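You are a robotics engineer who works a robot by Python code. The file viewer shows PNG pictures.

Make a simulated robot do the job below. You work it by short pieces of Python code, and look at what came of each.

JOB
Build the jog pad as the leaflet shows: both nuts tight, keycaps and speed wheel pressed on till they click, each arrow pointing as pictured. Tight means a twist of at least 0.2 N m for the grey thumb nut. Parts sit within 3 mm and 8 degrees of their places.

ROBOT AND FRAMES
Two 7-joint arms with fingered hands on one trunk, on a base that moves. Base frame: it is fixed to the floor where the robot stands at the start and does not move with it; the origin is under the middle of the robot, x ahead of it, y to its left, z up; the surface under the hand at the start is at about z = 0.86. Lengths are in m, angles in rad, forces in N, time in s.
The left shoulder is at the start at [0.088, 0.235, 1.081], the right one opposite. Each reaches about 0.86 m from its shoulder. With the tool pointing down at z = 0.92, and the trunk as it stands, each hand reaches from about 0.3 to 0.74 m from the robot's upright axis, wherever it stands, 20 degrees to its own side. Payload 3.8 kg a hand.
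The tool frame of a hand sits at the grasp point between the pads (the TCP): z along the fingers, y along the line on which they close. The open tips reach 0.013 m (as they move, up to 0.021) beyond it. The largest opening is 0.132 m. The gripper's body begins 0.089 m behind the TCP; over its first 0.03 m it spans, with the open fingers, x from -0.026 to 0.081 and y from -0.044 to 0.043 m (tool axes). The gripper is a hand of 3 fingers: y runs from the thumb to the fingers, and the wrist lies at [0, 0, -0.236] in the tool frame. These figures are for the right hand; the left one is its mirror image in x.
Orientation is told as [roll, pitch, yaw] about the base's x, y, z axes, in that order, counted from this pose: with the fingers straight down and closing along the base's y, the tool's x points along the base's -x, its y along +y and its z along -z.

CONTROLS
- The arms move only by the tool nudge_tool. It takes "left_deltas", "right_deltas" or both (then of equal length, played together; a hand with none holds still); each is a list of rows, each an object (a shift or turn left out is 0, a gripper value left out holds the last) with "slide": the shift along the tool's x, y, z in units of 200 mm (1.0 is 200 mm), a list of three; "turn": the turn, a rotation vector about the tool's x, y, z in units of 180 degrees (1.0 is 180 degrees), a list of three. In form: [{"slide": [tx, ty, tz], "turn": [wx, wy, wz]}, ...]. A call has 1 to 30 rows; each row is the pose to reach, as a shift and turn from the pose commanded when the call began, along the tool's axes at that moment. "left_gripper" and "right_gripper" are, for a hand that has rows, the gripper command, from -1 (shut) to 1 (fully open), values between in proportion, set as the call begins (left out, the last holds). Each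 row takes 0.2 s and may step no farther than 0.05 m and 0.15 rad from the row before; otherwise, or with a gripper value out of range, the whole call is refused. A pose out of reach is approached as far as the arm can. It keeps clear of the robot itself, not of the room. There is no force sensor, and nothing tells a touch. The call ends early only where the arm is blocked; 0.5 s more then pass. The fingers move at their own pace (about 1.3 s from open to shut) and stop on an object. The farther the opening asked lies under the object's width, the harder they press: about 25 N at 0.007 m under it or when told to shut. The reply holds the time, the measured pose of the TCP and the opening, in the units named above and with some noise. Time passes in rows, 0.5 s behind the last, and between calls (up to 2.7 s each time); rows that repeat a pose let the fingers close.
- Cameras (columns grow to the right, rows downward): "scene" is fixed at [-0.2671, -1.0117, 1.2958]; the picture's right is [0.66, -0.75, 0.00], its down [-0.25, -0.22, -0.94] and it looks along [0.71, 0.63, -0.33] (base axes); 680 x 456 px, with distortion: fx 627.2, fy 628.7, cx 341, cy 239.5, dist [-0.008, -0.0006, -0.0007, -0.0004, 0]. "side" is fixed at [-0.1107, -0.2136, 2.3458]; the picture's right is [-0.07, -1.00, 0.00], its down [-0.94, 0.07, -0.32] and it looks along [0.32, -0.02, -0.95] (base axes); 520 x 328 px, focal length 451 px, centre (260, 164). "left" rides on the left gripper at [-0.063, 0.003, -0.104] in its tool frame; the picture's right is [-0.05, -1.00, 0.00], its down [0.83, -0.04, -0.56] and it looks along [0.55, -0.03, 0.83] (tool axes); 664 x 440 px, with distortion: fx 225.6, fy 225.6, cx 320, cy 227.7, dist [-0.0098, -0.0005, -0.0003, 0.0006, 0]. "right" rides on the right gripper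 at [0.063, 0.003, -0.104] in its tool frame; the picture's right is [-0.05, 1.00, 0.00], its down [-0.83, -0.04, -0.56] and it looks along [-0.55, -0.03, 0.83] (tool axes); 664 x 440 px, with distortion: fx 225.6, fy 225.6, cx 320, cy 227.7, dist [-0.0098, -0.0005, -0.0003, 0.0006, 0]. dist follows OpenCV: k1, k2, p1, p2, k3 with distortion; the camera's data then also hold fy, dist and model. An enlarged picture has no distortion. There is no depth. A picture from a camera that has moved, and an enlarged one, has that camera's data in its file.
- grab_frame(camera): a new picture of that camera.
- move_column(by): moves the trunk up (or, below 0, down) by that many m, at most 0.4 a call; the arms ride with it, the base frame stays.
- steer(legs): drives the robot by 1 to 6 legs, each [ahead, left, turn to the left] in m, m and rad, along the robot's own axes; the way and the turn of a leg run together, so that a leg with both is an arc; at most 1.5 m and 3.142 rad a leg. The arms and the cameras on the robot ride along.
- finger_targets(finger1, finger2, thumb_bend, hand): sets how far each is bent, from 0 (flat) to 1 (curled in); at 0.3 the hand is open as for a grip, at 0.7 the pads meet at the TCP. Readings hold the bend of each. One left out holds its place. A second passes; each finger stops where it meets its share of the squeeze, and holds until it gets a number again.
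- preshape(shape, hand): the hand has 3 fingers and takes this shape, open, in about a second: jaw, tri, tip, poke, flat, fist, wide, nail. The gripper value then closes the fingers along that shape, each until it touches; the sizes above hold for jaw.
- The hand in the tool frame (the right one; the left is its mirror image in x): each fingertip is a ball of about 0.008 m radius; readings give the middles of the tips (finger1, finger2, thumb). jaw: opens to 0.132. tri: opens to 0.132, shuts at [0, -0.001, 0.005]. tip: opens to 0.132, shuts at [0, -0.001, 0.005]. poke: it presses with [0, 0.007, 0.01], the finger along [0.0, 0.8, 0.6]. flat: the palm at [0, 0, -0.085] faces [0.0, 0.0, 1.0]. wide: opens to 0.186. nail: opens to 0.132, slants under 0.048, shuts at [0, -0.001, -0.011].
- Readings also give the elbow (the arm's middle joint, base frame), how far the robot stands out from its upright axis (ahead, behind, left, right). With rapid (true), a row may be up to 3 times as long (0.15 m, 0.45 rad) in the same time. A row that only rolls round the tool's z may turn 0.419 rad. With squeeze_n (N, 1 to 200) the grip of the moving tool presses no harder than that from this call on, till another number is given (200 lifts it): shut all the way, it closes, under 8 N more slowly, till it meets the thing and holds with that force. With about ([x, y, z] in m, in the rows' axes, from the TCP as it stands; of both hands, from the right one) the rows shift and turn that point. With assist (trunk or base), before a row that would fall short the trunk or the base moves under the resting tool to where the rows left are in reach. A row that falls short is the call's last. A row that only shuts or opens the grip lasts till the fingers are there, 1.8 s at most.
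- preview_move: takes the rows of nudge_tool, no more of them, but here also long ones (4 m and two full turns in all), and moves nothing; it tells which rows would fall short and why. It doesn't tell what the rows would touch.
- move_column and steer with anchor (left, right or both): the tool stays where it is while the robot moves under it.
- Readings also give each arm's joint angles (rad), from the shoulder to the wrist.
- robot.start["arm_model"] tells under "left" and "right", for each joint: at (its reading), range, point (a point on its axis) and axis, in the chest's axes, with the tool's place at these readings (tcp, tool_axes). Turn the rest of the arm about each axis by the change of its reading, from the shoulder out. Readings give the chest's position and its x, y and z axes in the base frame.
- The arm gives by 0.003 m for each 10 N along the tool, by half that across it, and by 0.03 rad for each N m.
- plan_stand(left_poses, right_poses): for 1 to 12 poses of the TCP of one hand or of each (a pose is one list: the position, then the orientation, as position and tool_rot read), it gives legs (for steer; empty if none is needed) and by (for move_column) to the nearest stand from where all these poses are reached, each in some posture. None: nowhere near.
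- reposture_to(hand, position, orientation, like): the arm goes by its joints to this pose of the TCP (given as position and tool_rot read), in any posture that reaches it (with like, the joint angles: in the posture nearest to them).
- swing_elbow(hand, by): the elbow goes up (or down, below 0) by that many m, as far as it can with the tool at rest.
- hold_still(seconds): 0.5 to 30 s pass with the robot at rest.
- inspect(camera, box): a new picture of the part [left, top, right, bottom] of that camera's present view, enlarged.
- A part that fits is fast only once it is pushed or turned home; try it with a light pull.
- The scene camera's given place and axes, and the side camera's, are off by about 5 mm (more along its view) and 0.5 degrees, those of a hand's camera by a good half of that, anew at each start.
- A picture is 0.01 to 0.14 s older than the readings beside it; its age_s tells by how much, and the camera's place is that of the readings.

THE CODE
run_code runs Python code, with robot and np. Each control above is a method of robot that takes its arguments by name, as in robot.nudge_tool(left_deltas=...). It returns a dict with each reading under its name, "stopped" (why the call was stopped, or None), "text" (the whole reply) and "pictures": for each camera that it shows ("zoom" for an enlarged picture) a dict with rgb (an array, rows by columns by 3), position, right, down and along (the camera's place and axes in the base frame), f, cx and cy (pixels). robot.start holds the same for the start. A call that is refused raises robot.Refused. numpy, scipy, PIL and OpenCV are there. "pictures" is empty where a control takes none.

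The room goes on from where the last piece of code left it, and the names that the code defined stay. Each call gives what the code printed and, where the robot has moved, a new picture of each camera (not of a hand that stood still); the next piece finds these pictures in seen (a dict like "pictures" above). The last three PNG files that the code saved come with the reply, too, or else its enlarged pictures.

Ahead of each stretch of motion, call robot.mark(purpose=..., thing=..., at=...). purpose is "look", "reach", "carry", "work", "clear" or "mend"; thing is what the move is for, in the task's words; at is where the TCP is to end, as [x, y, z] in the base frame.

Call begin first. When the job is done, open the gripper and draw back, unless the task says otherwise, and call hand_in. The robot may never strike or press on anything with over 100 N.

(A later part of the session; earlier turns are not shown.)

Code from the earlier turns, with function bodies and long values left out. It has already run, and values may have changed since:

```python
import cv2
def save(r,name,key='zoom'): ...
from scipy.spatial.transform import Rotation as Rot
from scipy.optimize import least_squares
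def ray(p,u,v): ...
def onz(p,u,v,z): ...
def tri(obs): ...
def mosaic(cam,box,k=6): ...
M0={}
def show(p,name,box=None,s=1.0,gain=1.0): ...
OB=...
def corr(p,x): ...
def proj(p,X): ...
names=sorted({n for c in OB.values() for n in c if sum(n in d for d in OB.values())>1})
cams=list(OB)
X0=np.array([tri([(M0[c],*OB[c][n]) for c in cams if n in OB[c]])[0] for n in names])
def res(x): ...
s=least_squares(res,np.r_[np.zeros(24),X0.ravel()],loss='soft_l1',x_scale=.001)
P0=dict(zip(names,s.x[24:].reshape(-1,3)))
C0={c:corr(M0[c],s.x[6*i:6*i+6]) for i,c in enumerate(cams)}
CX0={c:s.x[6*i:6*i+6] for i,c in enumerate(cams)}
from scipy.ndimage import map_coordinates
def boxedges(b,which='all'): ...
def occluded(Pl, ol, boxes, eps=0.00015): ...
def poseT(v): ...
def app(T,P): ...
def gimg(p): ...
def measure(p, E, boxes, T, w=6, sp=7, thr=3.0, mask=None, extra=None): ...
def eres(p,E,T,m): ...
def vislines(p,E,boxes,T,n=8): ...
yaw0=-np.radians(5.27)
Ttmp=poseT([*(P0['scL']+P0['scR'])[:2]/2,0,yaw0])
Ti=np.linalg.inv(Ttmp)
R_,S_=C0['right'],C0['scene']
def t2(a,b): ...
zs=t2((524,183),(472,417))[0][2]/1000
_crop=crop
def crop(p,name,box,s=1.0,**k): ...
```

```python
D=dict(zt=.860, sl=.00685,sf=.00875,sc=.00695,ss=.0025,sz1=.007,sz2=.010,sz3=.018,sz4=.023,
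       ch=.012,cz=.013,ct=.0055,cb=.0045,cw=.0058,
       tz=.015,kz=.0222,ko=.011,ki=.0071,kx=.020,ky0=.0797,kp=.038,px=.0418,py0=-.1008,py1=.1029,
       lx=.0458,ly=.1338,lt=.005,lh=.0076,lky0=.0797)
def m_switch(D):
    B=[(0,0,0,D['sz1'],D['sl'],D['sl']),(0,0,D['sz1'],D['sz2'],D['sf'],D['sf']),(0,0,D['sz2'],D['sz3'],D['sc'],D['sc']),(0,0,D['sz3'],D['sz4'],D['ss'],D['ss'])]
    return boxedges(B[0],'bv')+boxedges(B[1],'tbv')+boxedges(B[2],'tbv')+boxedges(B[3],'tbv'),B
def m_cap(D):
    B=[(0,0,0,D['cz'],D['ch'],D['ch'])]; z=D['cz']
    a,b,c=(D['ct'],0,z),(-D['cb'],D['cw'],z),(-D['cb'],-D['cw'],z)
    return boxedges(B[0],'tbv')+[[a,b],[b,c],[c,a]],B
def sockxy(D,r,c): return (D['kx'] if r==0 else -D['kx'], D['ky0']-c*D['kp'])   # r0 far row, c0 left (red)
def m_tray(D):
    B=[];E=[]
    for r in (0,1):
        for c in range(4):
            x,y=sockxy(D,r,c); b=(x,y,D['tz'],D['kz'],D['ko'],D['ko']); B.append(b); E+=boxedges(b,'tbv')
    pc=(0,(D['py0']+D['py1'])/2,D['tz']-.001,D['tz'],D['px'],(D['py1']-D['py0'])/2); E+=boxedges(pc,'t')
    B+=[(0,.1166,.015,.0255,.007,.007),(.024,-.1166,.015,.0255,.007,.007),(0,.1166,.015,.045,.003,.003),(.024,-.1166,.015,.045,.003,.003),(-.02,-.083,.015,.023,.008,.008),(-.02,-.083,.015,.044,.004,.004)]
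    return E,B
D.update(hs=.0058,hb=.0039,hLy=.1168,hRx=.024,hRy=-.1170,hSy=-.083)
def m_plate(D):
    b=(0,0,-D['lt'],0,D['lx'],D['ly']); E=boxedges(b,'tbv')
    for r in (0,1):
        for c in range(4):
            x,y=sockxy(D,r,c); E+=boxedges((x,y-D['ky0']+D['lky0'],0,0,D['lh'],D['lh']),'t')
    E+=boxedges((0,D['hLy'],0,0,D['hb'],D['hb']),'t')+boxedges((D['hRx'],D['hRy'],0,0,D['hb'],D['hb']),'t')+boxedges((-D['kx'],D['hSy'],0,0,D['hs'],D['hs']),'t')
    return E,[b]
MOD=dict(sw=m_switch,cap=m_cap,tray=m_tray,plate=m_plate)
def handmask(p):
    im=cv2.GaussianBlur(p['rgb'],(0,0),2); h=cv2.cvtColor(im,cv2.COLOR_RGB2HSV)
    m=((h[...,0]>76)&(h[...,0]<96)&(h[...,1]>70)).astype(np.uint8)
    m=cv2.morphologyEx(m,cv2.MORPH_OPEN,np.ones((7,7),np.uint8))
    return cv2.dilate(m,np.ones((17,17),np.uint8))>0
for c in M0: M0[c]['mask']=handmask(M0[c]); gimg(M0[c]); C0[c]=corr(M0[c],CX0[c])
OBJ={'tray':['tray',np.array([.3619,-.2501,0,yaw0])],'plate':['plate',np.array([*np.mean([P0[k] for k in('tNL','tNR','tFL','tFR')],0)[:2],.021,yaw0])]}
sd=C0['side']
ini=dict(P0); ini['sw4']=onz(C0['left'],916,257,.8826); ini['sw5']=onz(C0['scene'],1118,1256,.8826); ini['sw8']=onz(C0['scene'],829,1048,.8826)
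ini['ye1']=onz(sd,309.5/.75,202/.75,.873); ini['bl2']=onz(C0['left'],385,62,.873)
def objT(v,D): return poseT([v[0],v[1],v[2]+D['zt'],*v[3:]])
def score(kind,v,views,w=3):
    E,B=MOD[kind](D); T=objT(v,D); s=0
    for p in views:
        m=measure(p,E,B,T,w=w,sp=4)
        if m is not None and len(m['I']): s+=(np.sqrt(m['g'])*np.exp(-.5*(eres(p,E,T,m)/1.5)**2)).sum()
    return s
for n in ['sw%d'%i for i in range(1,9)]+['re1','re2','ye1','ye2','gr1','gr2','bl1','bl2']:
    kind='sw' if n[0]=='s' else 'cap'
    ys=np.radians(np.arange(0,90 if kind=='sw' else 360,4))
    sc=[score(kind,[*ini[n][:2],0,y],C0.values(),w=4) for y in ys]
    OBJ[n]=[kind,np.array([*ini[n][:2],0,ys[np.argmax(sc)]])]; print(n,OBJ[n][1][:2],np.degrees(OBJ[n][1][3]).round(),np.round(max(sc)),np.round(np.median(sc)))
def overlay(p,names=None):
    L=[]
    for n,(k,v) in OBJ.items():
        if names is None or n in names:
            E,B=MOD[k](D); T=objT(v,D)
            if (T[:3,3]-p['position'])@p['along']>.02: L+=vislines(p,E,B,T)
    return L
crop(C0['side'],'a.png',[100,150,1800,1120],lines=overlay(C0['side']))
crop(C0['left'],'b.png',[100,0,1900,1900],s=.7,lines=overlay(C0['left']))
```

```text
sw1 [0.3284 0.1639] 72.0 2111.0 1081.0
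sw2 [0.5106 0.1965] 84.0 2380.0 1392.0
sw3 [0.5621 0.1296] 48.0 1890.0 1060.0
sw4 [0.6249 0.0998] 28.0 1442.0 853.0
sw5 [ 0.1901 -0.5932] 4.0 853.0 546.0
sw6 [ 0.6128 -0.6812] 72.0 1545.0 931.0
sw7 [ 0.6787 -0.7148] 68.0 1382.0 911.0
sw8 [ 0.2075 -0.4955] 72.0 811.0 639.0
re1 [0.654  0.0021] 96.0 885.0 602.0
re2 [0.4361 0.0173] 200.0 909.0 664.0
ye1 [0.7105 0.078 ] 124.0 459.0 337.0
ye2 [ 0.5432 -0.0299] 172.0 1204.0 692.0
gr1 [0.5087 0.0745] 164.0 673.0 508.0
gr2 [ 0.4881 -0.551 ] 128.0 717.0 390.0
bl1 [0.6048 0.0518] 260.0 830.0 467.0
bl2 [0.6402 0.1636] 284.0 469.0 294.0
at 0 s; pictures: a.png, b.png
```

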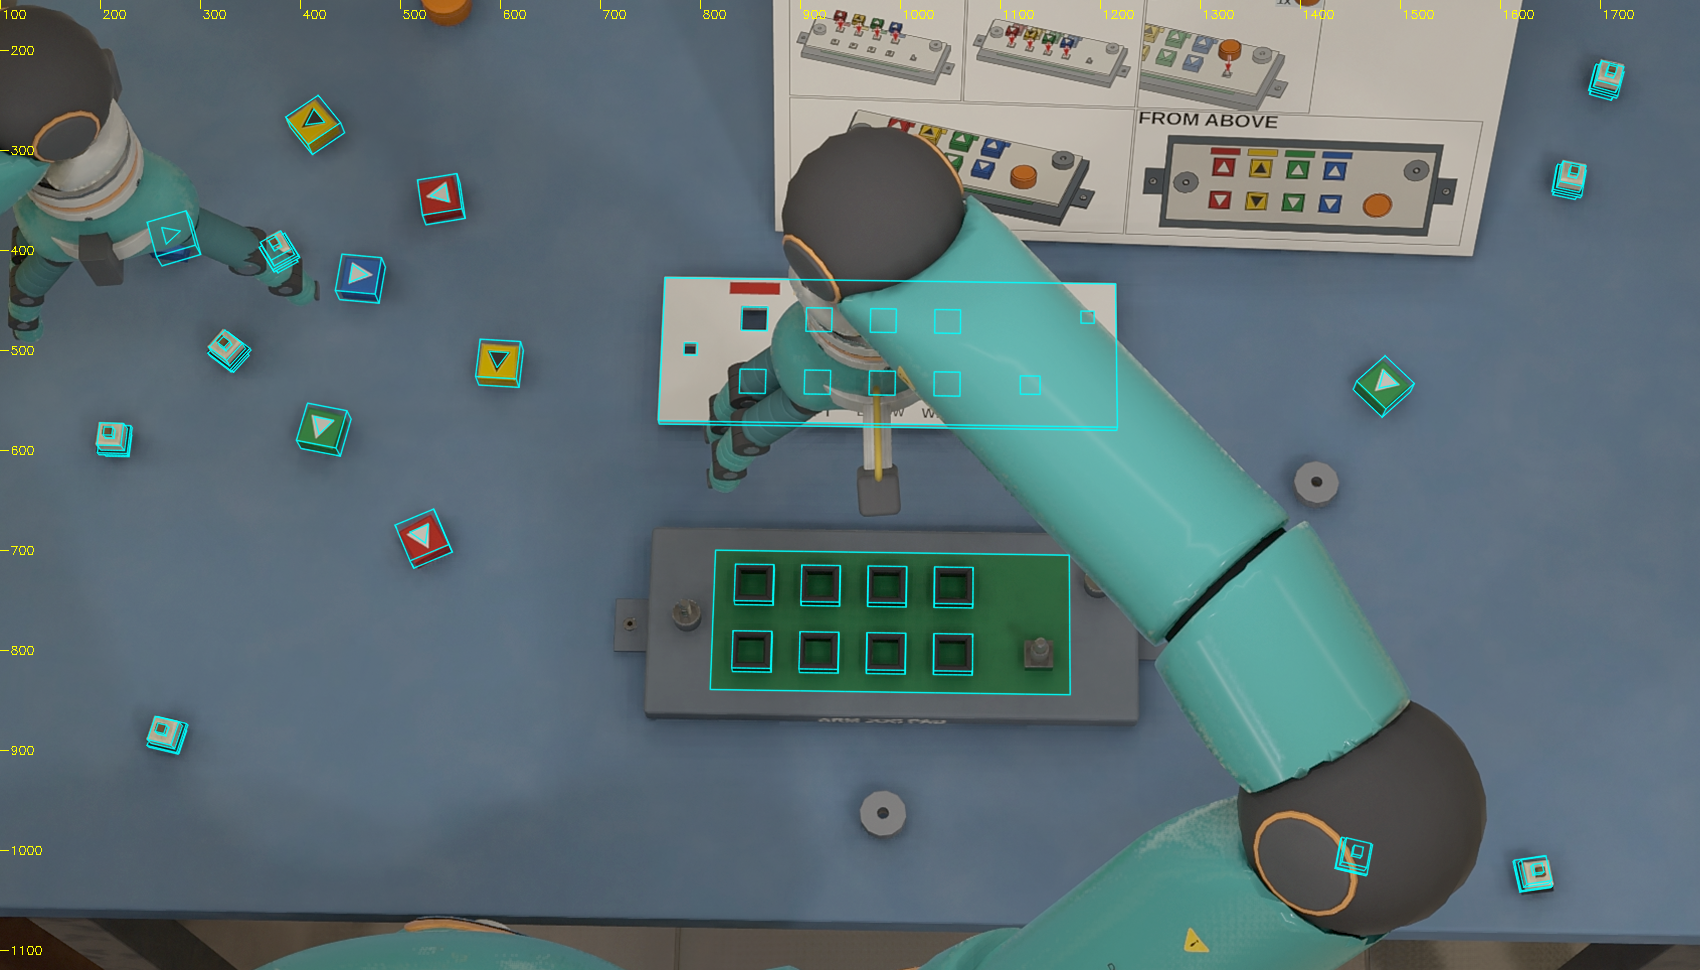

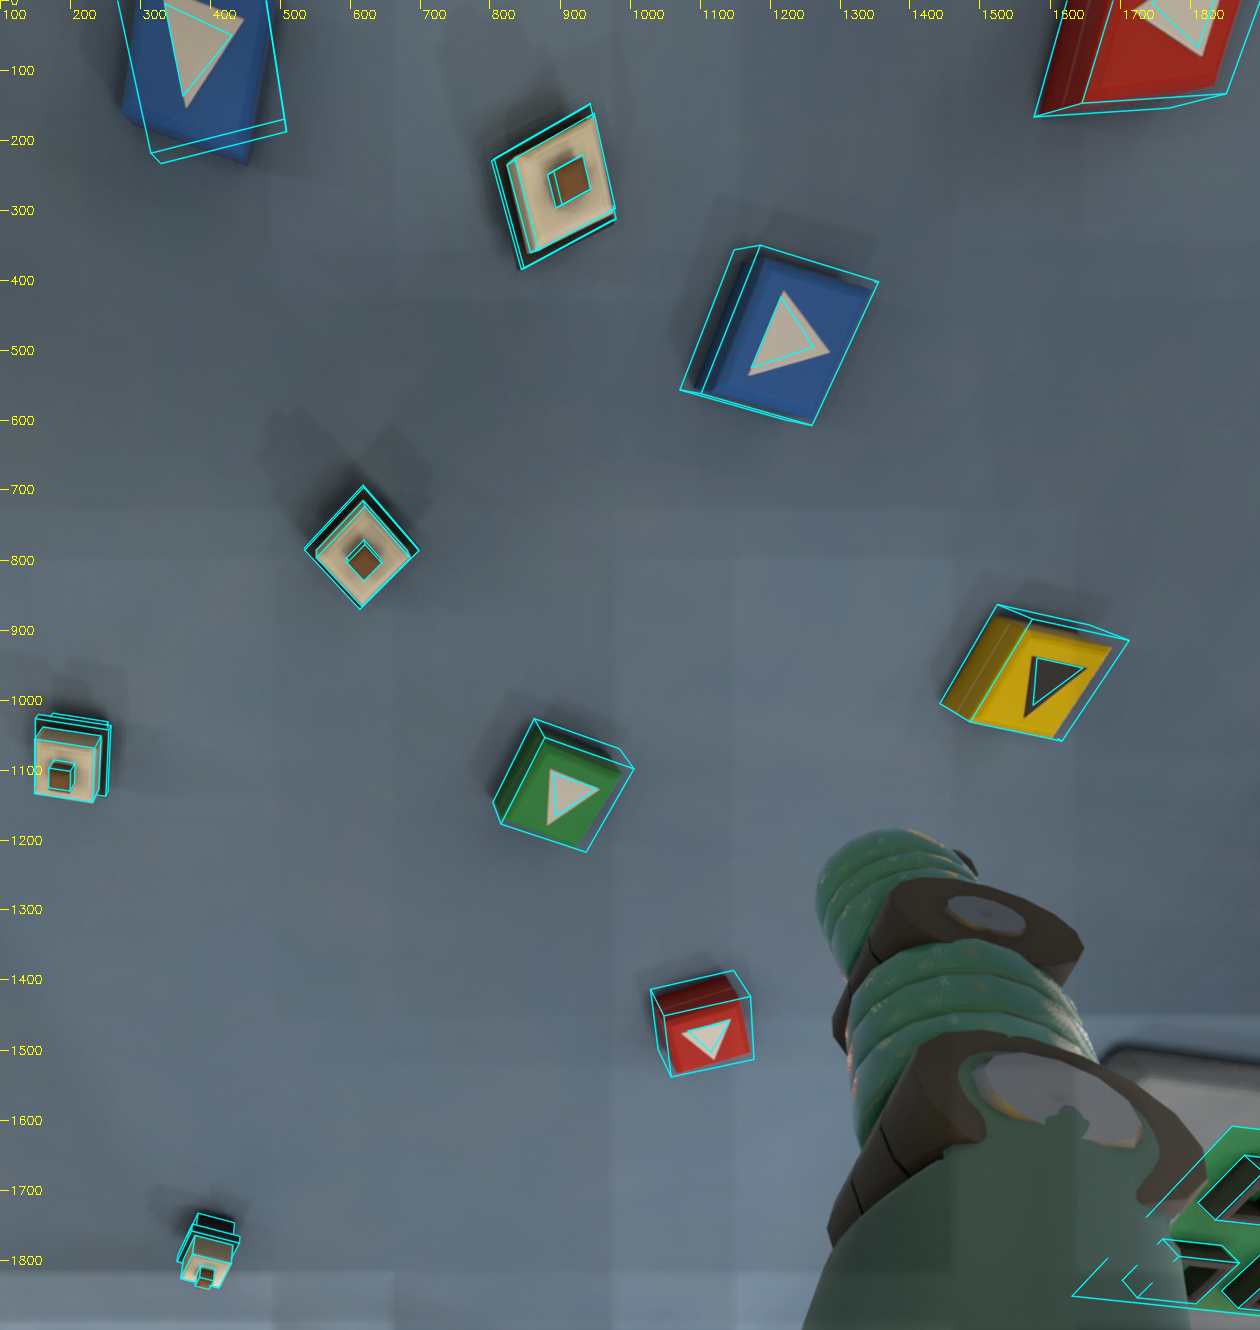

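```python
def camT(p):
    T=np.eye(4); A=np.stack([p['right'],p['down'],p['along']],1); U,_,V=np.linalg.svd(A); T[:3,:3]=U@V; T[:3,3]=p['position']; return T
def dT(x):
    T=np.eye(4); T[:3,:3]=Rot.from_rotvec(x[3:6]).as_matrix(); T[:3,3]=x[:3]; return T
def logT(T): return np.r_[T[:3,3],Rot.from_matrix(T[:3,:3]).as_rotvec()]
def withT(p,T):
    q=dict(p); q['position']=T[:3,3]; q['right'],q['down'],q['along']=T[:3,:3].T; return q
CAM={c:logT(np.linalg.inv(camT(M0[c]))@camT(C0[c])) for c in M0}
def cal(p,cam=None,dv=None):
    cam=CAM[p['cam']] if cam is None else cam; dv=p.get('dv',np.zeros(6)) if dv is None else dv
    if 'T0' not in p: p['T0']=camT(p)
    return withT(p,p['T0']@dT(dv)@dT(cam))
DK=dict(sw=['sl','sf','sc','ss','sz1','sz2','sz3','sz4'],cap=['ch','cz','ct','cb','cw'],tray=['tz','kz','ko','kx','ky0','kp','px','py0','py1'],plate=['lx','ly','lt','lh','lky0','kx','kp','hs','hb','hLy','hRx','hRy','hSy'])
FREEZ={'plate'}
VS=dict(t=.0003,r=.0012)
def remeasure(p,w,names=None):
    q=cal(p); p.setdefault('ms',{})
    for n in (p['objs'] if names is None else names):
        k,v=OBJ[n]; E,B=MOD[k](D); m=measure(q,E,B,objT(v,D),w=w,sp=6)
        if m is not None and len(m['I'])>=8: p['ms'][n]=m
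        else: p['ms'].pop(n,None)
def bundle(views,dims=True,cams=True,iters=3,sig=.7,objs=None,verbose=True):
    keys=[];idx={}
    def add(k,n):
        if k not in idx: idx[k]=np.arange(len(keys),len(keys)+n); keys.extend([(k,i) for i in range(n)])
        return idx[k]
    for p in views:
        if cams: add(('c',p['cam']),6)
        if p['cam'] in('left','right'): add(('v',id(p)),6); p.setdefault('dv',np.zeros(6))
        for n in p['ms']:
            if objs is None or n in objs: add(('o',n),len(OBJ[n][1]))
            if dims:
                for d in DK[OBJ[n][0]]+['zt']: add(('d',d),1)
    N=len(keys); h=1e-6
    for it in range(iters):
        Hs=np.zeros((N,N)); g=np.zeros(N); tot=[]
        for p in views:
            for n,m in p['ms'].items():
                k,v=OBJ[n]; E,_=MOD[k](D); q=cal(p); T=objT(v,D); r=eres(q,E,T,m); J=[];ii=[]
                if cams:
                    for i in range(6): x=CAM[p['cam']].copy(); x[i]+=h; J.append((eres(cal(p,cam=x),E,T,m)-r)/h)
                    ii+=list(idx[('c',p['cam'])])
                if ('v',id(p)) in idx:
                    for i in range(6): x=p['dv'].copy(); x[i]+=h; J.append((eres(cal(p,dv=x),E,T,m)-r)/h)
                    ii+=list(idx[('v',id(p))])
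                if ('o',n) in idx:
                    for i in range(len(v)): x=v.copy(); x[i]+=h; J.append((eres(q,E,objT(x,D),m)-r)/h)
                    ii+=list(idx[('o',n)])
                if dims:
                    for d in DK[k]+['zt']: D2=dict(D); D2[d]+=h; J.append((eres(q,MOD[k](D2)[0],objT(v,D2),m)-r)/h); ii+=list(idx[('d',d)])
                if not J: continue
                J=np.array(J).T; sg=sig*p.get('sig',1); w=1/(1+(r/(1.5*sg))**2)**1.5/sg**2*np.clip(m['g']/12,.1,1)*min(1,(25/len(r))**.5)*.5
                Hs[np.ix_(ii,ii)]+=J.T@(J*w[:,None]); g[ii]+=J.T@(w*r); tot.append(np.abs(r))
        for k,ii in idx.items():
            if k[0]=='c': f=1 if k[1] in('scene','side') else .55; x=CAM[k[1]]; s=np.array([.0035,.0035,.005,.005,.005,.005])*f
            elif k[0]=='v': x=[p for p in views if id(p)==k[1]][0]['dv']; s=np.array([VS['t']]*3+[VS['r']]*3)
            elif k[0]=='o':
                v=OBJ[k[1]][1]; x=np.zeros(len(v)); s=np.array([.01,.01,.01,.2,.2,.2][:len(v)])
                if k[1] not in FREEZ and len(v)==4: s[2]=1e-6
            else: x=np.zeros(1); s=np.array([.002])
            Hs[ii,ii]+=1/s**2; g[ii]+=x/s**2
        dx=-np.linalg.solve(Hs,g)
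        for k,ii in idx.items():
            if k[0]=='c': CAM[k[1]]=CAM[k[1]]+dx[ii]
            elif k[0]=='v': p=[p for p in views if id(p)==k[1]][0]; p['dv']=p['dv']+dx[ii]
            elif k[0]=='o': OBJ[k[1]][1]=OBJ[k[1]][1]+dx[ii]
            else: D[k[1]]+=dx[ii][0]
    sdv=np.sqrt(np.diag(np.linalg.inv(Hs))); tot=np.concatenate(tot)
    if verbose: print('median res px',np.median(tot).round(3),len(tot))
    return {k:sdv[ii] for k,ii in idx.items()}
D.update(ch=.011,cz=.012,ct=.007,cb=.0055,cw=.0065)
OBJ['bl2'][1][3]=np.radians(164)
for n in ['re1','re2','ye1','ye2','gr1','gr2','bl1','bl2']:
    y=OBJ[n][1][3]; OBJ[n][1][:2]+=.0015*np.array([np.cos(y),np.sin(y)])
allo=list(OBJ)
M0['scene']['objs']=[n for n in allo if n!='sw1']; M0['side']['objs']=[n for n in allo if n not in('sw8','sw4','bl2')]
M0['left']['objs']=[n for n in allo if n not in('sw5','sw6','sw7','gr2','ye1')]; M0['right']['objs']=['tray','plate','sw1','sw2','sw6','sw7','re2','gr2','re1']
VIEWS=list(M0.values())
for p in VIEWS: p['ms']={}
for w,sg in ((10,3),(8,2),(6,1.2),(4,.8),(3,.7)):
    for p in VIEWS: remeasure(p,w if p['cam']=='left' else min(w,5))
    sdv=bundle(VIEWS,sig=sg)
print({k:round(v*1000,2) for k,v in D.items()})
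for c in CAM: print(c,CAM[c]*1000,sdv[('c',c)]*1000)
for n,(k,v) in OBJ.items(): print(n,v[:3],np.degrees(v[3]).round(1),sdv[('o',n)]*1000)
crop(cal(M0['scene']),'a.png',[50,50,1600,900],lines=overlay(cal(M0['scene'])))
crop(cal(M0['left']),'b.png',[100,0,1900,1900],s=.7,lines=overlay(cal(M0['left'])))
```

```text
median res px 0.51 8957
median res px 0.44 9173
median res px 0.392 9197
median res px 0.344 9056
median res px 0.319 8992
{'zt': np.float64(857.92), 'sl': np.float64(6.83), 'sf': np.float64(8.93), 'sc': np.float64(7.08), 'ss': np.float64(2.45), 'sz1': np.float64(7.81), 'sz2': np.float64(11.04), 'sz3': np.float64(18.65), 'sz4': np.float64(25.07), 'ch': np.float64(10.94), 'cz': np.float64(11.42), 'ct': np.float64(7.1), 'cb': np.float64(5.47), 'cw': np.float64(6.68), 'tz': np.float64(15.9), 'kz': np.float64(23.76), 'ko': np.float64(10.91), 'ki': 7.1, 'kx': np.float64(20.04), 'ky0': np.float64(79.99), 'kp': np.float64(38.04), 'px': np.float64(42.02), 'py0': np.float64(-101.17), 'py1': np.float64(102.97), 'lx': np.float64(46.03), 'ly': np.float64(134.15), 'lt': np.float64(5.44), 'lh': np.float64(7.72), 'lky0': np.float64(80.07), 'hs': np.float64(5.85), 'hb': np.float64(3.58), 'hLy': np.float64(117.04), 'hRx': np.float64(24.01), 'hRy': np.float64(-117.12), 'hSy': np.float64(-83.11)}
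right [-2.8458  2.9383 -0.9409  3.7985 -4.3155 -3.1395] [1.1249 1.1635 1.277  1.1406 1.3034 1.5117]
left [-1.7184  0.1281  3.5827  0.1799 -0.8095 -4.5423] [1.2966 1.2897 1.2522 1.1333 1.3048 1.5033]
scene [-5.965   1.4438 -2.7006 -0.7934  1.7306  4.4636] [1.8823 1.2439 2.6266 0.2098 1.3802 0.4989]
side [-1.157  -1.8586  3.6664  4.0312  0.8509  1.6426] [1.6792 1.6348 3.0986 0.8241 0.888  1.396 ]
tray [ 0.361  -0.2501  0.    ] -5.3 [1.168  1.5776 0.001  1.5276]
plate [ 0.5259 -0.2605  0.0217] -5.3 [1.1869 1.1522 0.0666 1.5674]
sw1 [0.3274 0.1638 0.    ] 73.5 [1.2662 1.2753 0.001  6.5271]
sw2 [0.5095 0.1967 0.    ] 82.5 [1.3    1.3272 0.001  6.202 ]
sw3 [0.5615 0.13   0.    ] 48.7 [1.2865 1.271  0.001  5.9353]
sw4 [0.6239 0.1003 0.    ] 25.9 [1.3137 1.2683 0.001  4.2948]
sw5 [ 0.1882 -0.5941  0.    ] 3.6 [ 1.3964  1.4622  0.001  11.274 ]
sw6 [ 0.6131 -0.6812  0.    ] 73.9 [ 1.439   1.6428  0.001  12.976 ]
sw7 [ 0.6793 -0.715   0.    ] 71.1 [ 1.5131  1.7228  0.001  14.1417]
sw8 [ 0.2043 -0.4979  0.    ] 60.4 [1.3265 1.3357 0.001  7.2458]
re1 [ 0.6531  0.0029 -0.    ] 99.4 [1.2986 1.2165 0.001  3.0119]
re2 [ 0.4335  0.0167 -0.    ] 206.4 [1.1908 1.1493 0.001  4.616 ]
ye1 [0.7088 0.0791 0.    ] 127.3 [ 1.3933  1.3078  0.001  12.4254]
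ye2 [ 0.5411 -0.0299 -0.    ] 171.9 [1.2106 1.1523 0.001  4.2722]
gr1 [ 0.5068  0.0752 -0.    ] 160.9 [1.2338 1.2068 0.001  5.7266]
gr2 [ 0.4873 -0.5501 -0.    ] 128.1 [1.2892 1.4141 0.001  6.0657]
bl1 [0.6038 0.0503 0.    ] 260.4 [1.2768 1.2213 0.001  4.3326]
bl2 [ 0.6385  0.1651 -0.    ] 167.8 [1.3592 1.3351 0.001  4.6873]
at 0 s; pictures: a.png, b.png
```

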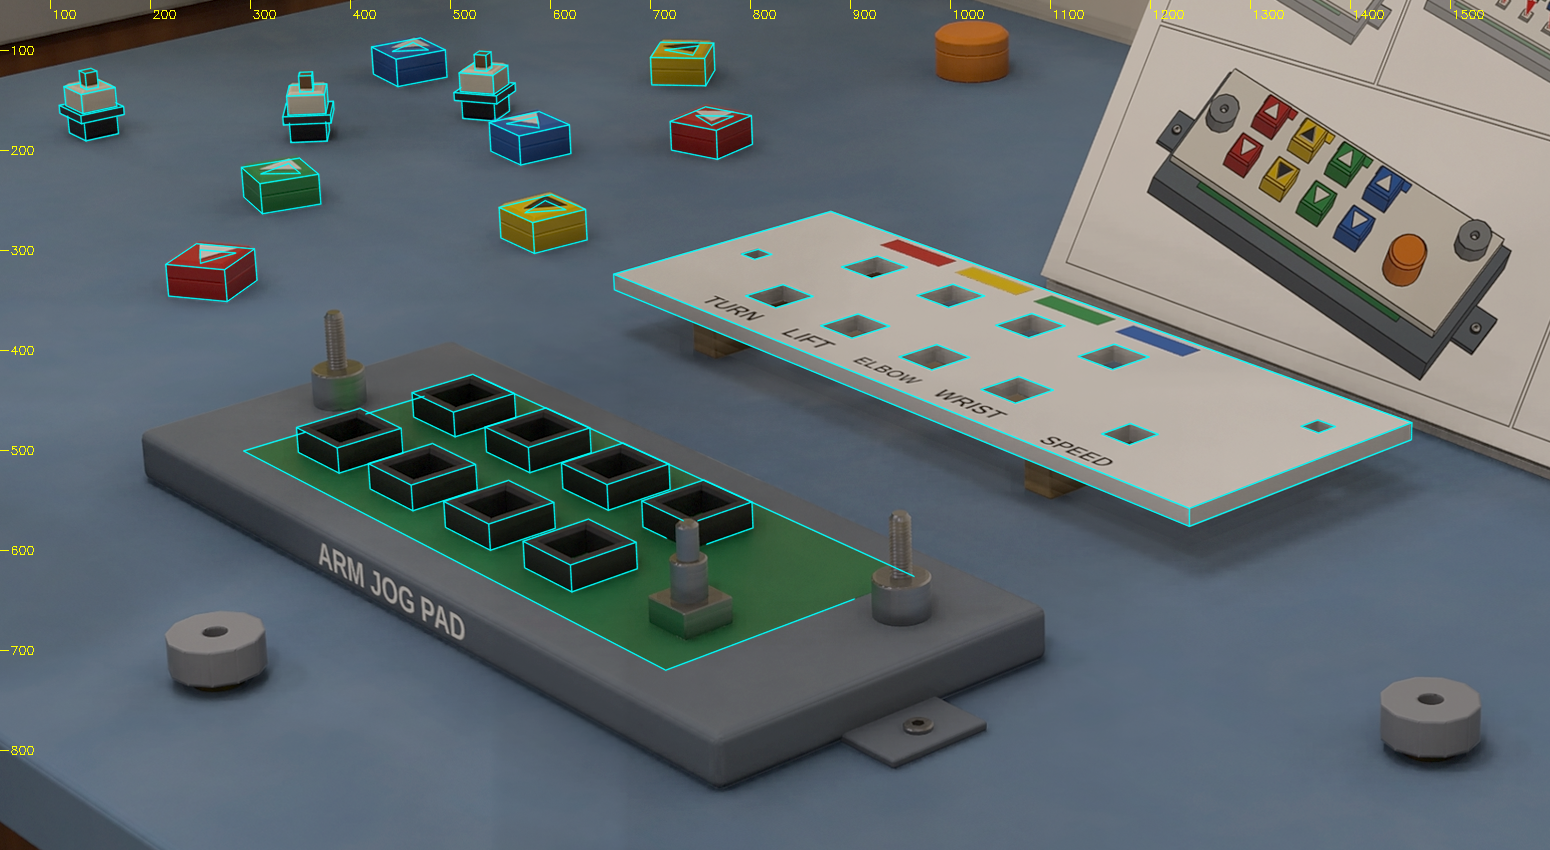

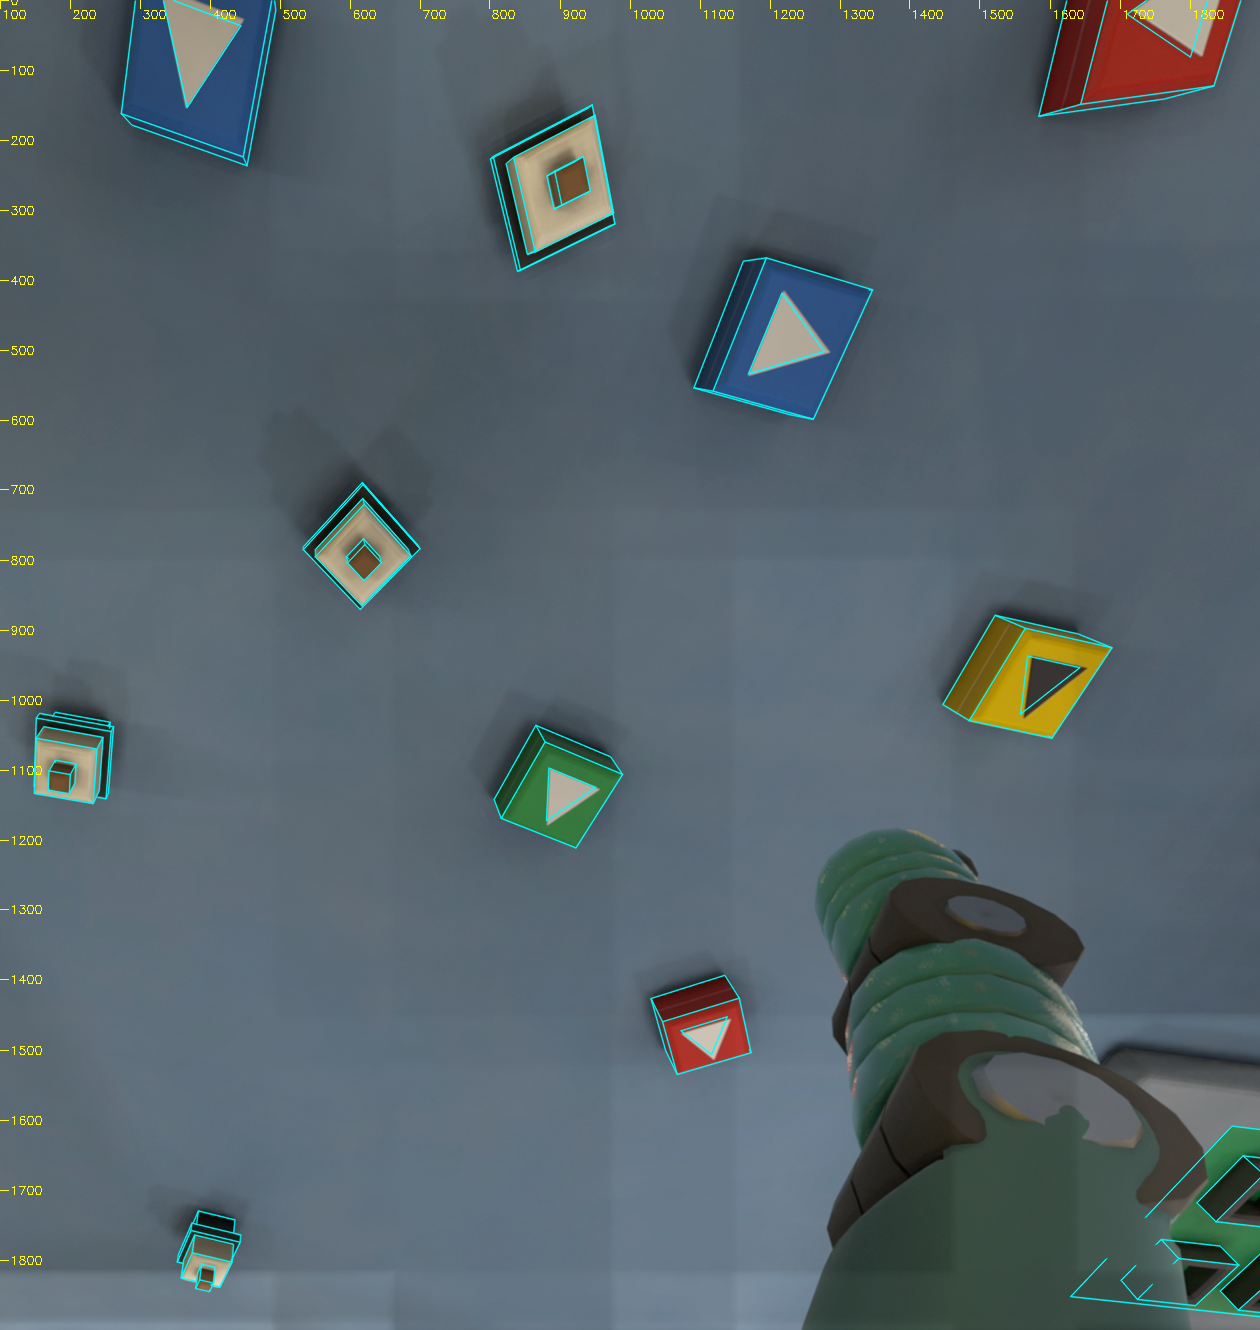

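```python
r=robot.inspect(camera='scene',box=[190,55,310,145]); crop(r['pictures']['zoom'],'a.png',[0,0,680,455],s=1.5,step=0)
r=robot.inspect(camera='scene',box=[150,105,250,185]); crop(r['pictures']['zoom'],'b.png',[0,0,680,455],s=1.5,step=0)
r=robot.inspect(camera='left',box=[240,290,480,440]); crop(r['pictures']['zoom'],'c.png',[0,0,664,440],s=1.5,step=0)
sd=cal(M0['side'])
for q in [(0,793),(700,808),(1475,818),(100,37),(1400,55)]: print(onz(sd,q[0]/.75,q[1]/.75,D['zt']))
for nm,kw in dict(far=dict(right_poses=[[.613,-.681,.885,0,0,0],[.679,-.715,.885,0,0,0]]),
  far_tray=dict(right_poses=[[.613,-.681,.885,0,0,0],[.679,-.715,.885,0,0,0],[.38,-.285,.9,0,0,0],[.34,-.28,.9,0,0,0]]),
  near=dict(right_poses=[[.188,-.594,.885,0,0,0],[.204,-.498,.885,0,0,0],[.25,-.236,.88,0,0,0],[.487,-.55,.88,0,0,0],[.526,-.26,.89,0,0,1.48]]),
  left=dict(left_poses=[[.327,.164,.885,0,0,0],[.624,.1,.885,0,0,0],[.709,.079,.88,0,0,0],[.34,-.28,.9,0,0,0],[.38,-.285,.9,0,0,-1.66]]),
  wheel=dict(left_poses=[[.794,-.003,.88,0,0,0],[.334,-.331,.91,0,0,0]])).items():
    r=robot.plan_stand(**kw); print(nm,r['text'])
```

```text
[0.2415 0.3127 0.8579]
[ 0.1907 -0.2043  0.8579]
[ 0.1397 -0.7749  0.8579]
[0.8868 0.2559 0.8579]
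[ 0.7859 -0.8373  0.8579]
far legs: [[0.075, -0.375, 0.0], [0.0, 0.0, 0.524]]
by: 0.1
far_tray legs: [[0.075, -0.375, 0.0], [0.0, 0.0, 0.524]]
by: 0.1
near legs: [[0.0, -0.075, 0.0]]
by: -0.2
left legs: [[0.0, -0.075, 0.0], [0.0, 0.0, -1.047]]
by: -0.1
wheel legs: [[0.15, -0.075, 0.0], [0.0, 0.0, -0.524]]
by: 0.1
at 0 s; pictures: scene, side, a.png, b.png, c.png
```

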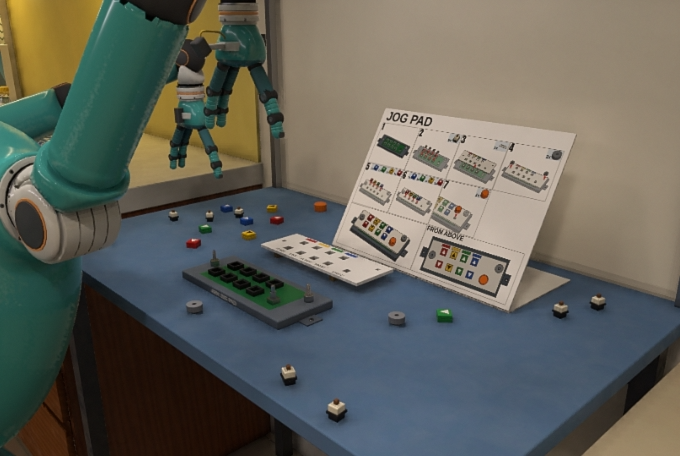

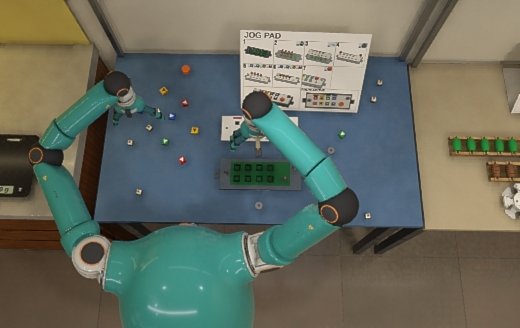

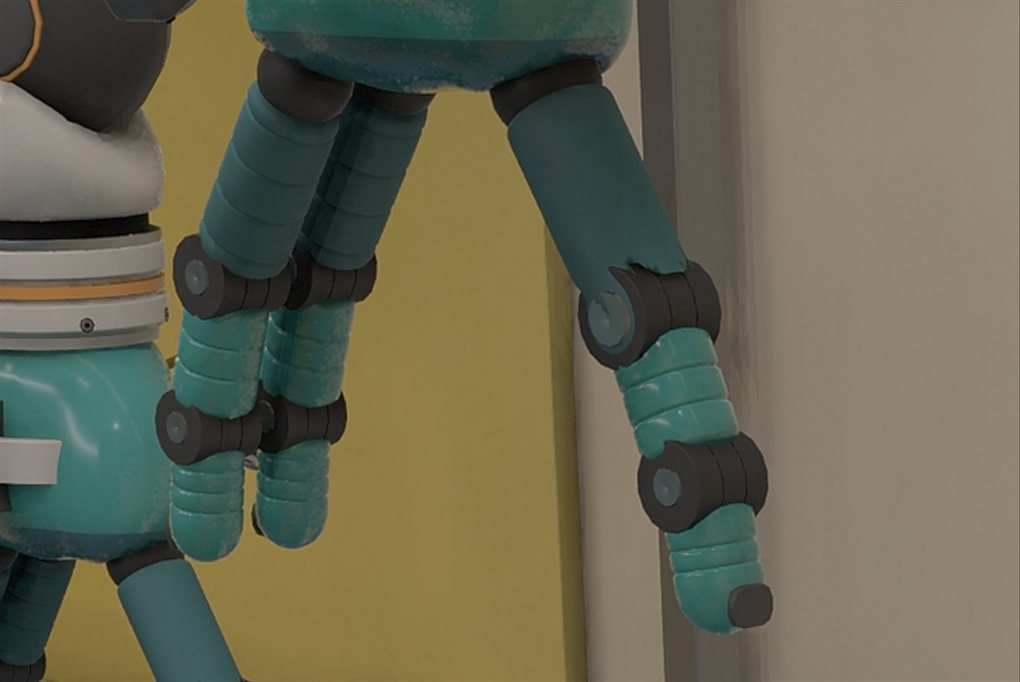

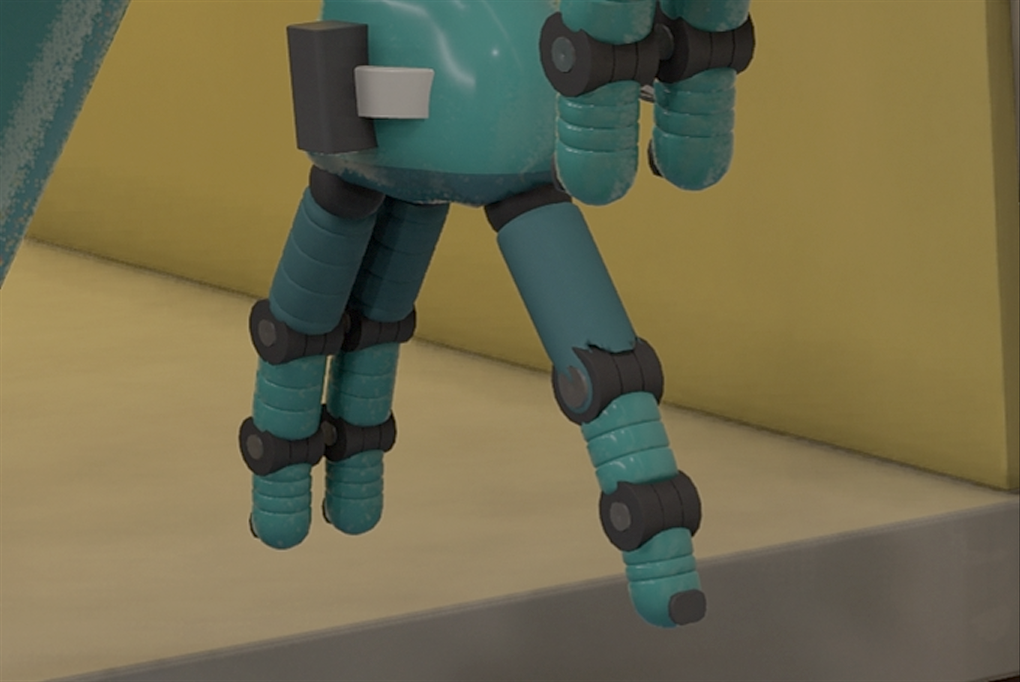

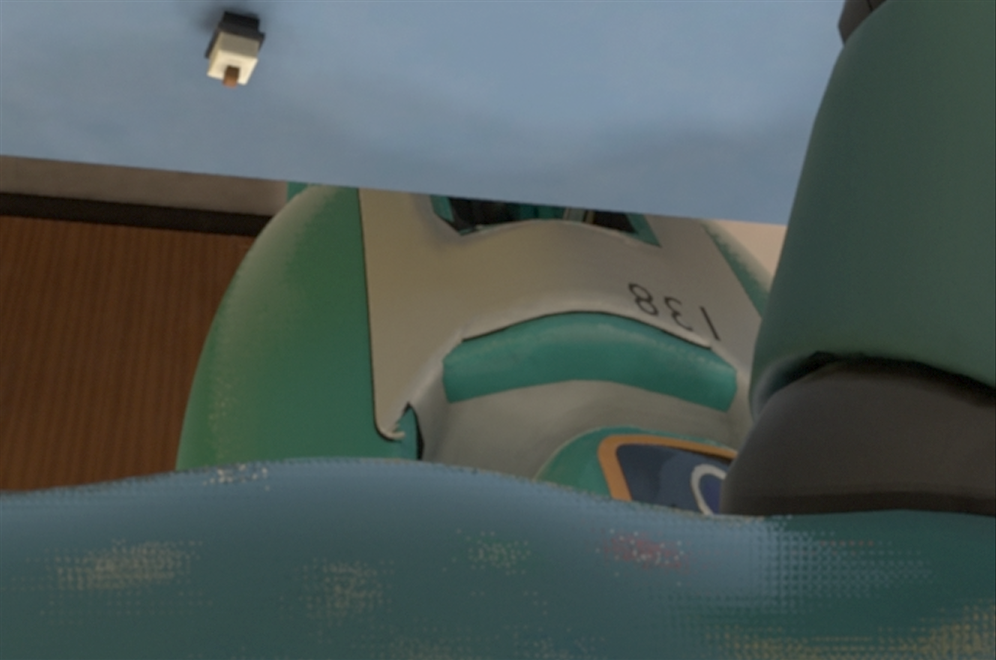

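```python
AM=robot.start['arm_model']; RD=robot.start
R0=np.diag([-1.,1,-1])
def Rtool(rpy): return Rot.from_euler('xyz',rpy).as_matrix()@R0
def rpyof(R): return Rot.from_matrix(R@R0.T).as_euler('xyz')
def mkT(p,R): T=np.eye(4);T[:3,:3]=R;T[:3,3]=p; return T
def tcpT(r,h): return mkT(r[h+'_position'],Rtool(r[h+'_tool_rot']))
def chestT(r):
    U,_,V=np.linalg.svd(np.array(r['chest axes']).T); return mkT(r['chest position'],U@V)
def rod(a,t):
    K=np.array([[0,-a[2],a[1]],[a[2],0,-a[0]],[-a[1],a[0],0]]); return np.eye(3)+np.sin(t)*K+(1-np.cos(t))*K@K
ARM={}
for h in AM:
    m=AM[h]; U,_,V=np.linalg.svd(np.array(m['tool_axes']).T)
    ARM[h]=dict(at=np.array(m['at']),rg=np.array(m['range']),pt=np.array(m['point']),ax=np.array(m['axis'])/np.linalg.norm(m['axis'],axis=1)[:,None],T=mkT(m['tcp'],U@V))
def fk(h,q,C,full=False):
    m=ARM[h]; T=C.copy(); P=[];A=[]
    for i in range(7):
        P.append(T[:3,:3]@m['pt'][i]+T[:3,3]);A.append(T[:3,:3]@m['ax'][i])
        R=rod(m['ax'][i],q[i]-m['at'][i]); T=T@mkT(m['pt'][i]-R@m['pt'][i],R)
    T=T@m['T']
    return (T,np.array(P),np.array(A)) if full else T
def ik(h,Tg,q0,C,it=60,mar=.03):
    q=np.array(q0,float); rg=ARM[h]['rg']
    for _ in range(it):
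        T,P,A=fk(h,q,C,True); e=np.r_[Tg[:3,3]-T[:3,3],.3*Rot.from_matrix(Tg[:3,:3]@T[:3,:3].T).as_rotvec()]
        if np.linalg.norm(e)<2e-4: break
        J=np.r_[np.cross(A,T[:3,3]-P).T,.3*A.T]; W=np.ones(7)
        for k in range(3):
            Jw=J*W; dq=W*(Jw.T@np.linalg.solve(Jw@Jw.T+1e-4*np.eye(6),e))
            bad=((q<=rg[:,0]+mar+1e-6)&(dq<0))|((q>=rg[:,1]-mar-1e-6)&(dq>0))
            if not bad.any(): break
            W[bad]=0
        q=np.clip(q+dq*min(1,.3/max(np.abs(dq).max(),1e-9)),rg[:,0]+mar,rg[:,1]-mar)
    return q,np.linalg.norm(e)
CH0=chestT(RD)
for h in ('left','right'):
    T,P,A=fk(h,RD[h+'_joint angles'],CH0,True); print(logT(np.linalg.inv(tcpT(RD,h))@T)); print(P)
def down(p,yaw): return mkT(p,Rtool([0,0,yaw]))
def baseT(x,y,th): return poseT([x,y,0,th])
def reach(h,p,yaw,C):
    q=RD[h+'_joint angles']; T0=fk(h,q,C)
    for t in np.linspace(.2,1,5):
        q,e=ik(h,down(T0[:3,3]*(1-t)+np.array(p)*t,rpyof(T0[:3,:3])[2]*(1-t)+yaw*t),q,C,it=25 if t<1 else 80)
    return q,e
TR=objT(OBJ['tray'][1],D); TY=OBJ['tray'][1][3]
def sock(r,c,z): return app(objT(OBJ['tray'][1],D),[*sockxy(D,r,c),z])
for h,L in dict(left=['sw1','sw2','sw3','sw4','re1','re2','ye1','ye2','bl2'],right=['sw5','sw8','sw6','gr2']).items():
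    for n in L:
        q,e=reach(h,[*OBJ[n][1][:2],.89],0,CH0); print(h,n,q.round(2),round(e,4))
    for rc in [(0,0),(1,0),(0,1),(1,1),(0,3),(1,3)]:
        for y in (0,-np.pi/2,np.pi/2):
            q,e=reach(h,sock(*rc,.05),TY+y,CH0); print(h,rc,round(y,1),q.round(2),round(e,4))
```

```text
[ 0.0001 -0.0006  0.0019  0.0013  0.0021  0.0011]
[[0.0581 0.1732 1.064 ]
 [0.087  0.2338 1.0797]
 [0.1707 0.2815 1.0888]
 [0.3788 0.3683 1.1201]
 [0.4479 0.3051 1.1544]
 [0.5409 0.1384 1.2218]
 [0.5407 0.1384 1.1668]]
[ 0.0002 -0.0004  0.002  -0.002  -0.0023 -0.0023]
[[ 0.0581 -0.1746  1.064 ]
 [ 0.067  -0.243   1.0617]
 [ 0.0765 -0.298   1.1407]
 [ 0.1232 -0.4115  1.3324]
 [ 0.2064 -0.3665  1.3639]
 [ 0.3658 -0.2425  1.3773]
 [ 0.3659 -0.2424  1.3223]]
left sw1 [ 1.68  1.24 -0.89  2.48 -1.39  1.7   0.07] 0.0001
left sw2 [ 1.72  1.15 -0.97  1.82 -1.54  1.74 -0.52] 0.0
left sw3 [ 1.83  0.9  -1.04  1.53 -1.61  1.75 -0.55] 0.0
left sw4 [ 1.92  0.71 -1.09  1.13 -1.66  1.74 -0.74] 0.0
left re1 [ 2.08  0.32 -1.14  0.55 -1.7   1.68 -0.9 ] 0.0001
left re2 [ 1.88  0.73 -1.07  1.89 -1.56  1.76 -0.01] 0.0
left ye1 [ 2.14  0.25 -1.22  0.06 -1.66  1.63 -1.29] 0.0194
left ye2 [ 1.97  0.52 -1.11  1.31 -1.64  1.74 -0.36] 0.0
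left bl2 [ 1.89  0.81 -1.07  1.11 -1.66  1.73 -0.87] 0.0
left (0, 0) 0 [ 2.11  0.19 -1.13  1.42 -1.57  1.74  0.02] 0.0001
left (0, 0) -1.6 [ 2.09  0.18 -1.11  1.42 -1.59  1.76 -1.55] 0.0001
left (0, 0) 1.6 [ 2.13  0.2  -1.16  1.42 -1.54  1.71  1.59] 0.0
left (1, 0) 0 [ 2.11  0.19 -1.13  1.56 -1.55  1.74  0.15] 0.0001
left (1, 0) -1.6 [ 2.09  0.18 -1.11  1.56 -1.58  1.77 -1.42] 0.0001
left (1, 0) 1.6 [ 2.14  0.21 -1.17  1.56 -1.52  1.7   1.72] 0.0
left (0, 1) 0 [ 2.16  0.07 -1.14  1.25 -1.58  1.72 -0.03] 0.0002
left (0, 1) -1.6 [ 2.14  0.07 -1.12  1.25 -1.6   1.74 -1.6 ] 0.0002
left (0, 1) 1.6 [ 2.18  0.08 -1.17  1.25 -1.55  1.7   1.54] 0.0
left (1, 1) 0 [ 2.15  0.08 -1.14  1.4  -1.56  1.72  0.11] 0.0001
left (1, 1) -1.6 [ 2.13  0.07 -1.12  1.4  -1.59  1.75 -1.46] 0.0001
left (1, 1) 1.6 [ 2.18  0.09 -1.17  1.4  -1.53  1.69  1.68] 0.0
left (0, 3) 0 [ 2.29 -0.21 -1.13  0.77 -1.59  1.68 -0.2 ] 0.0
left (0, 3) -1.6 [ 2.29 -0.21 -1.12  0.77 -1.61  1.69 -1.78] 0.0001
left (0, 3) 1.6 [ 2.3  -0.2  -1.15  0.77 -1.56  1.67  1.37] 0.0
left (1, 3) 0 [ 2.27 -0.17 -1.13  0.97 -1.57  1.69 -0.04] 0.0
left (1, 3) -1.6 [ 2.26 -0.18 -1.12  0.97 -1.6   1.7  -1.61] 0.0
left (1, 3) 1.6 [ 2.29 -0.16 -1.16  0.97 -1.54  1.67  1.53] 0.0
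right sw5 [-0.55  1.08  1.3   2.02 -1.6   1.92  1.46] 0.0
right sw8 [-0.43  1.09  1.25  2.32 -1.5   1.98  1.83] 0.0001
right sw6 [-1.12  2.54  0.82  0.31 -0.63  1.35  1.  ] 0.0767
right gr2 [-0.36  2.28  0.33  1.26 -0.83  1.21  1.43] 0.0
right (0, 0) 0 [-0.36  2.54  0.97  2.13 -1.06  1.13  2.81] 0.0
right (0, 0) -1.6 [ 0.17  2.54 -0.11  2.25 -0.18  0.52  2.97] 0.1657
right (0, 0) 1.6 [-0.36  2.54  0.97  2.13 -1.06  1.13  1.24] 0.0
right (1, 0) 0 [-0.22  2.54  0.88  2.28 -1.03  1.06  2.89] 0.0
right (1, 0) -1.6 [ 0.25  2.54 -0.2   2.38 -0.18  0.44  2.97] 0.1667
right (1, 0) 1.6 [-0.22  2.54  0.88  2.28 -1.03  1.06  1.32] 0.0
right (0, 1) 0 [-0.1   2.54  0.63  2.18 -0.96  1.01  2.64] 0.0001
right (0, 1) -1.6 [ 0.22  2.54 -0.19  2.2  -0.24  0.6   2.97] 0.1497
right (0, 1) 1.6 [-0.14  2.51  0.69  2.18 -0.99  1.05  1.1 ] 0.0
right (1, 1) 0 [ 0.04  2.54  0.55  2.33 -0.94  0.96  2.71] 0.0002
right (1, 1) -1.6 [ 0.32  2.54 -0.3   2.33 -0.25  0.54  2.97] 0.1519
right (1, 1) 1.6 [-0.06  2.46  0.67  2.33 -1.01  1.04  1.2 ] 0.0001
right (0, 3) 0 [ 0.18  2.42  0.25  2.22 -0.96  1.01  2.43] 0.0001
right (0, 3) -1.6 [ 0.31  2.54 -0.33  2.11 -0.34  0.74  2.97] 0.1168
right (0, 3) 1.6 [-0.01  2.25  0.53  2.21 -1.1   1.19  0.97] 0.0001
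right (1, 3) 0 [ 0.34  2.34  0.17  2.37 -1.03  1.06  2.54] 0.0001
right (1, 3) -1.6 [ 0.43  2.54 -0.46  2.23 -0.37  0.7   2.97] 0.121
right (1, 3) 1.6 [ 0.13  2.14  0.47  2.36 -1.15  1.26  1.08] 0.0001
at 0 s; pictures: none, as the robot has not moved
```

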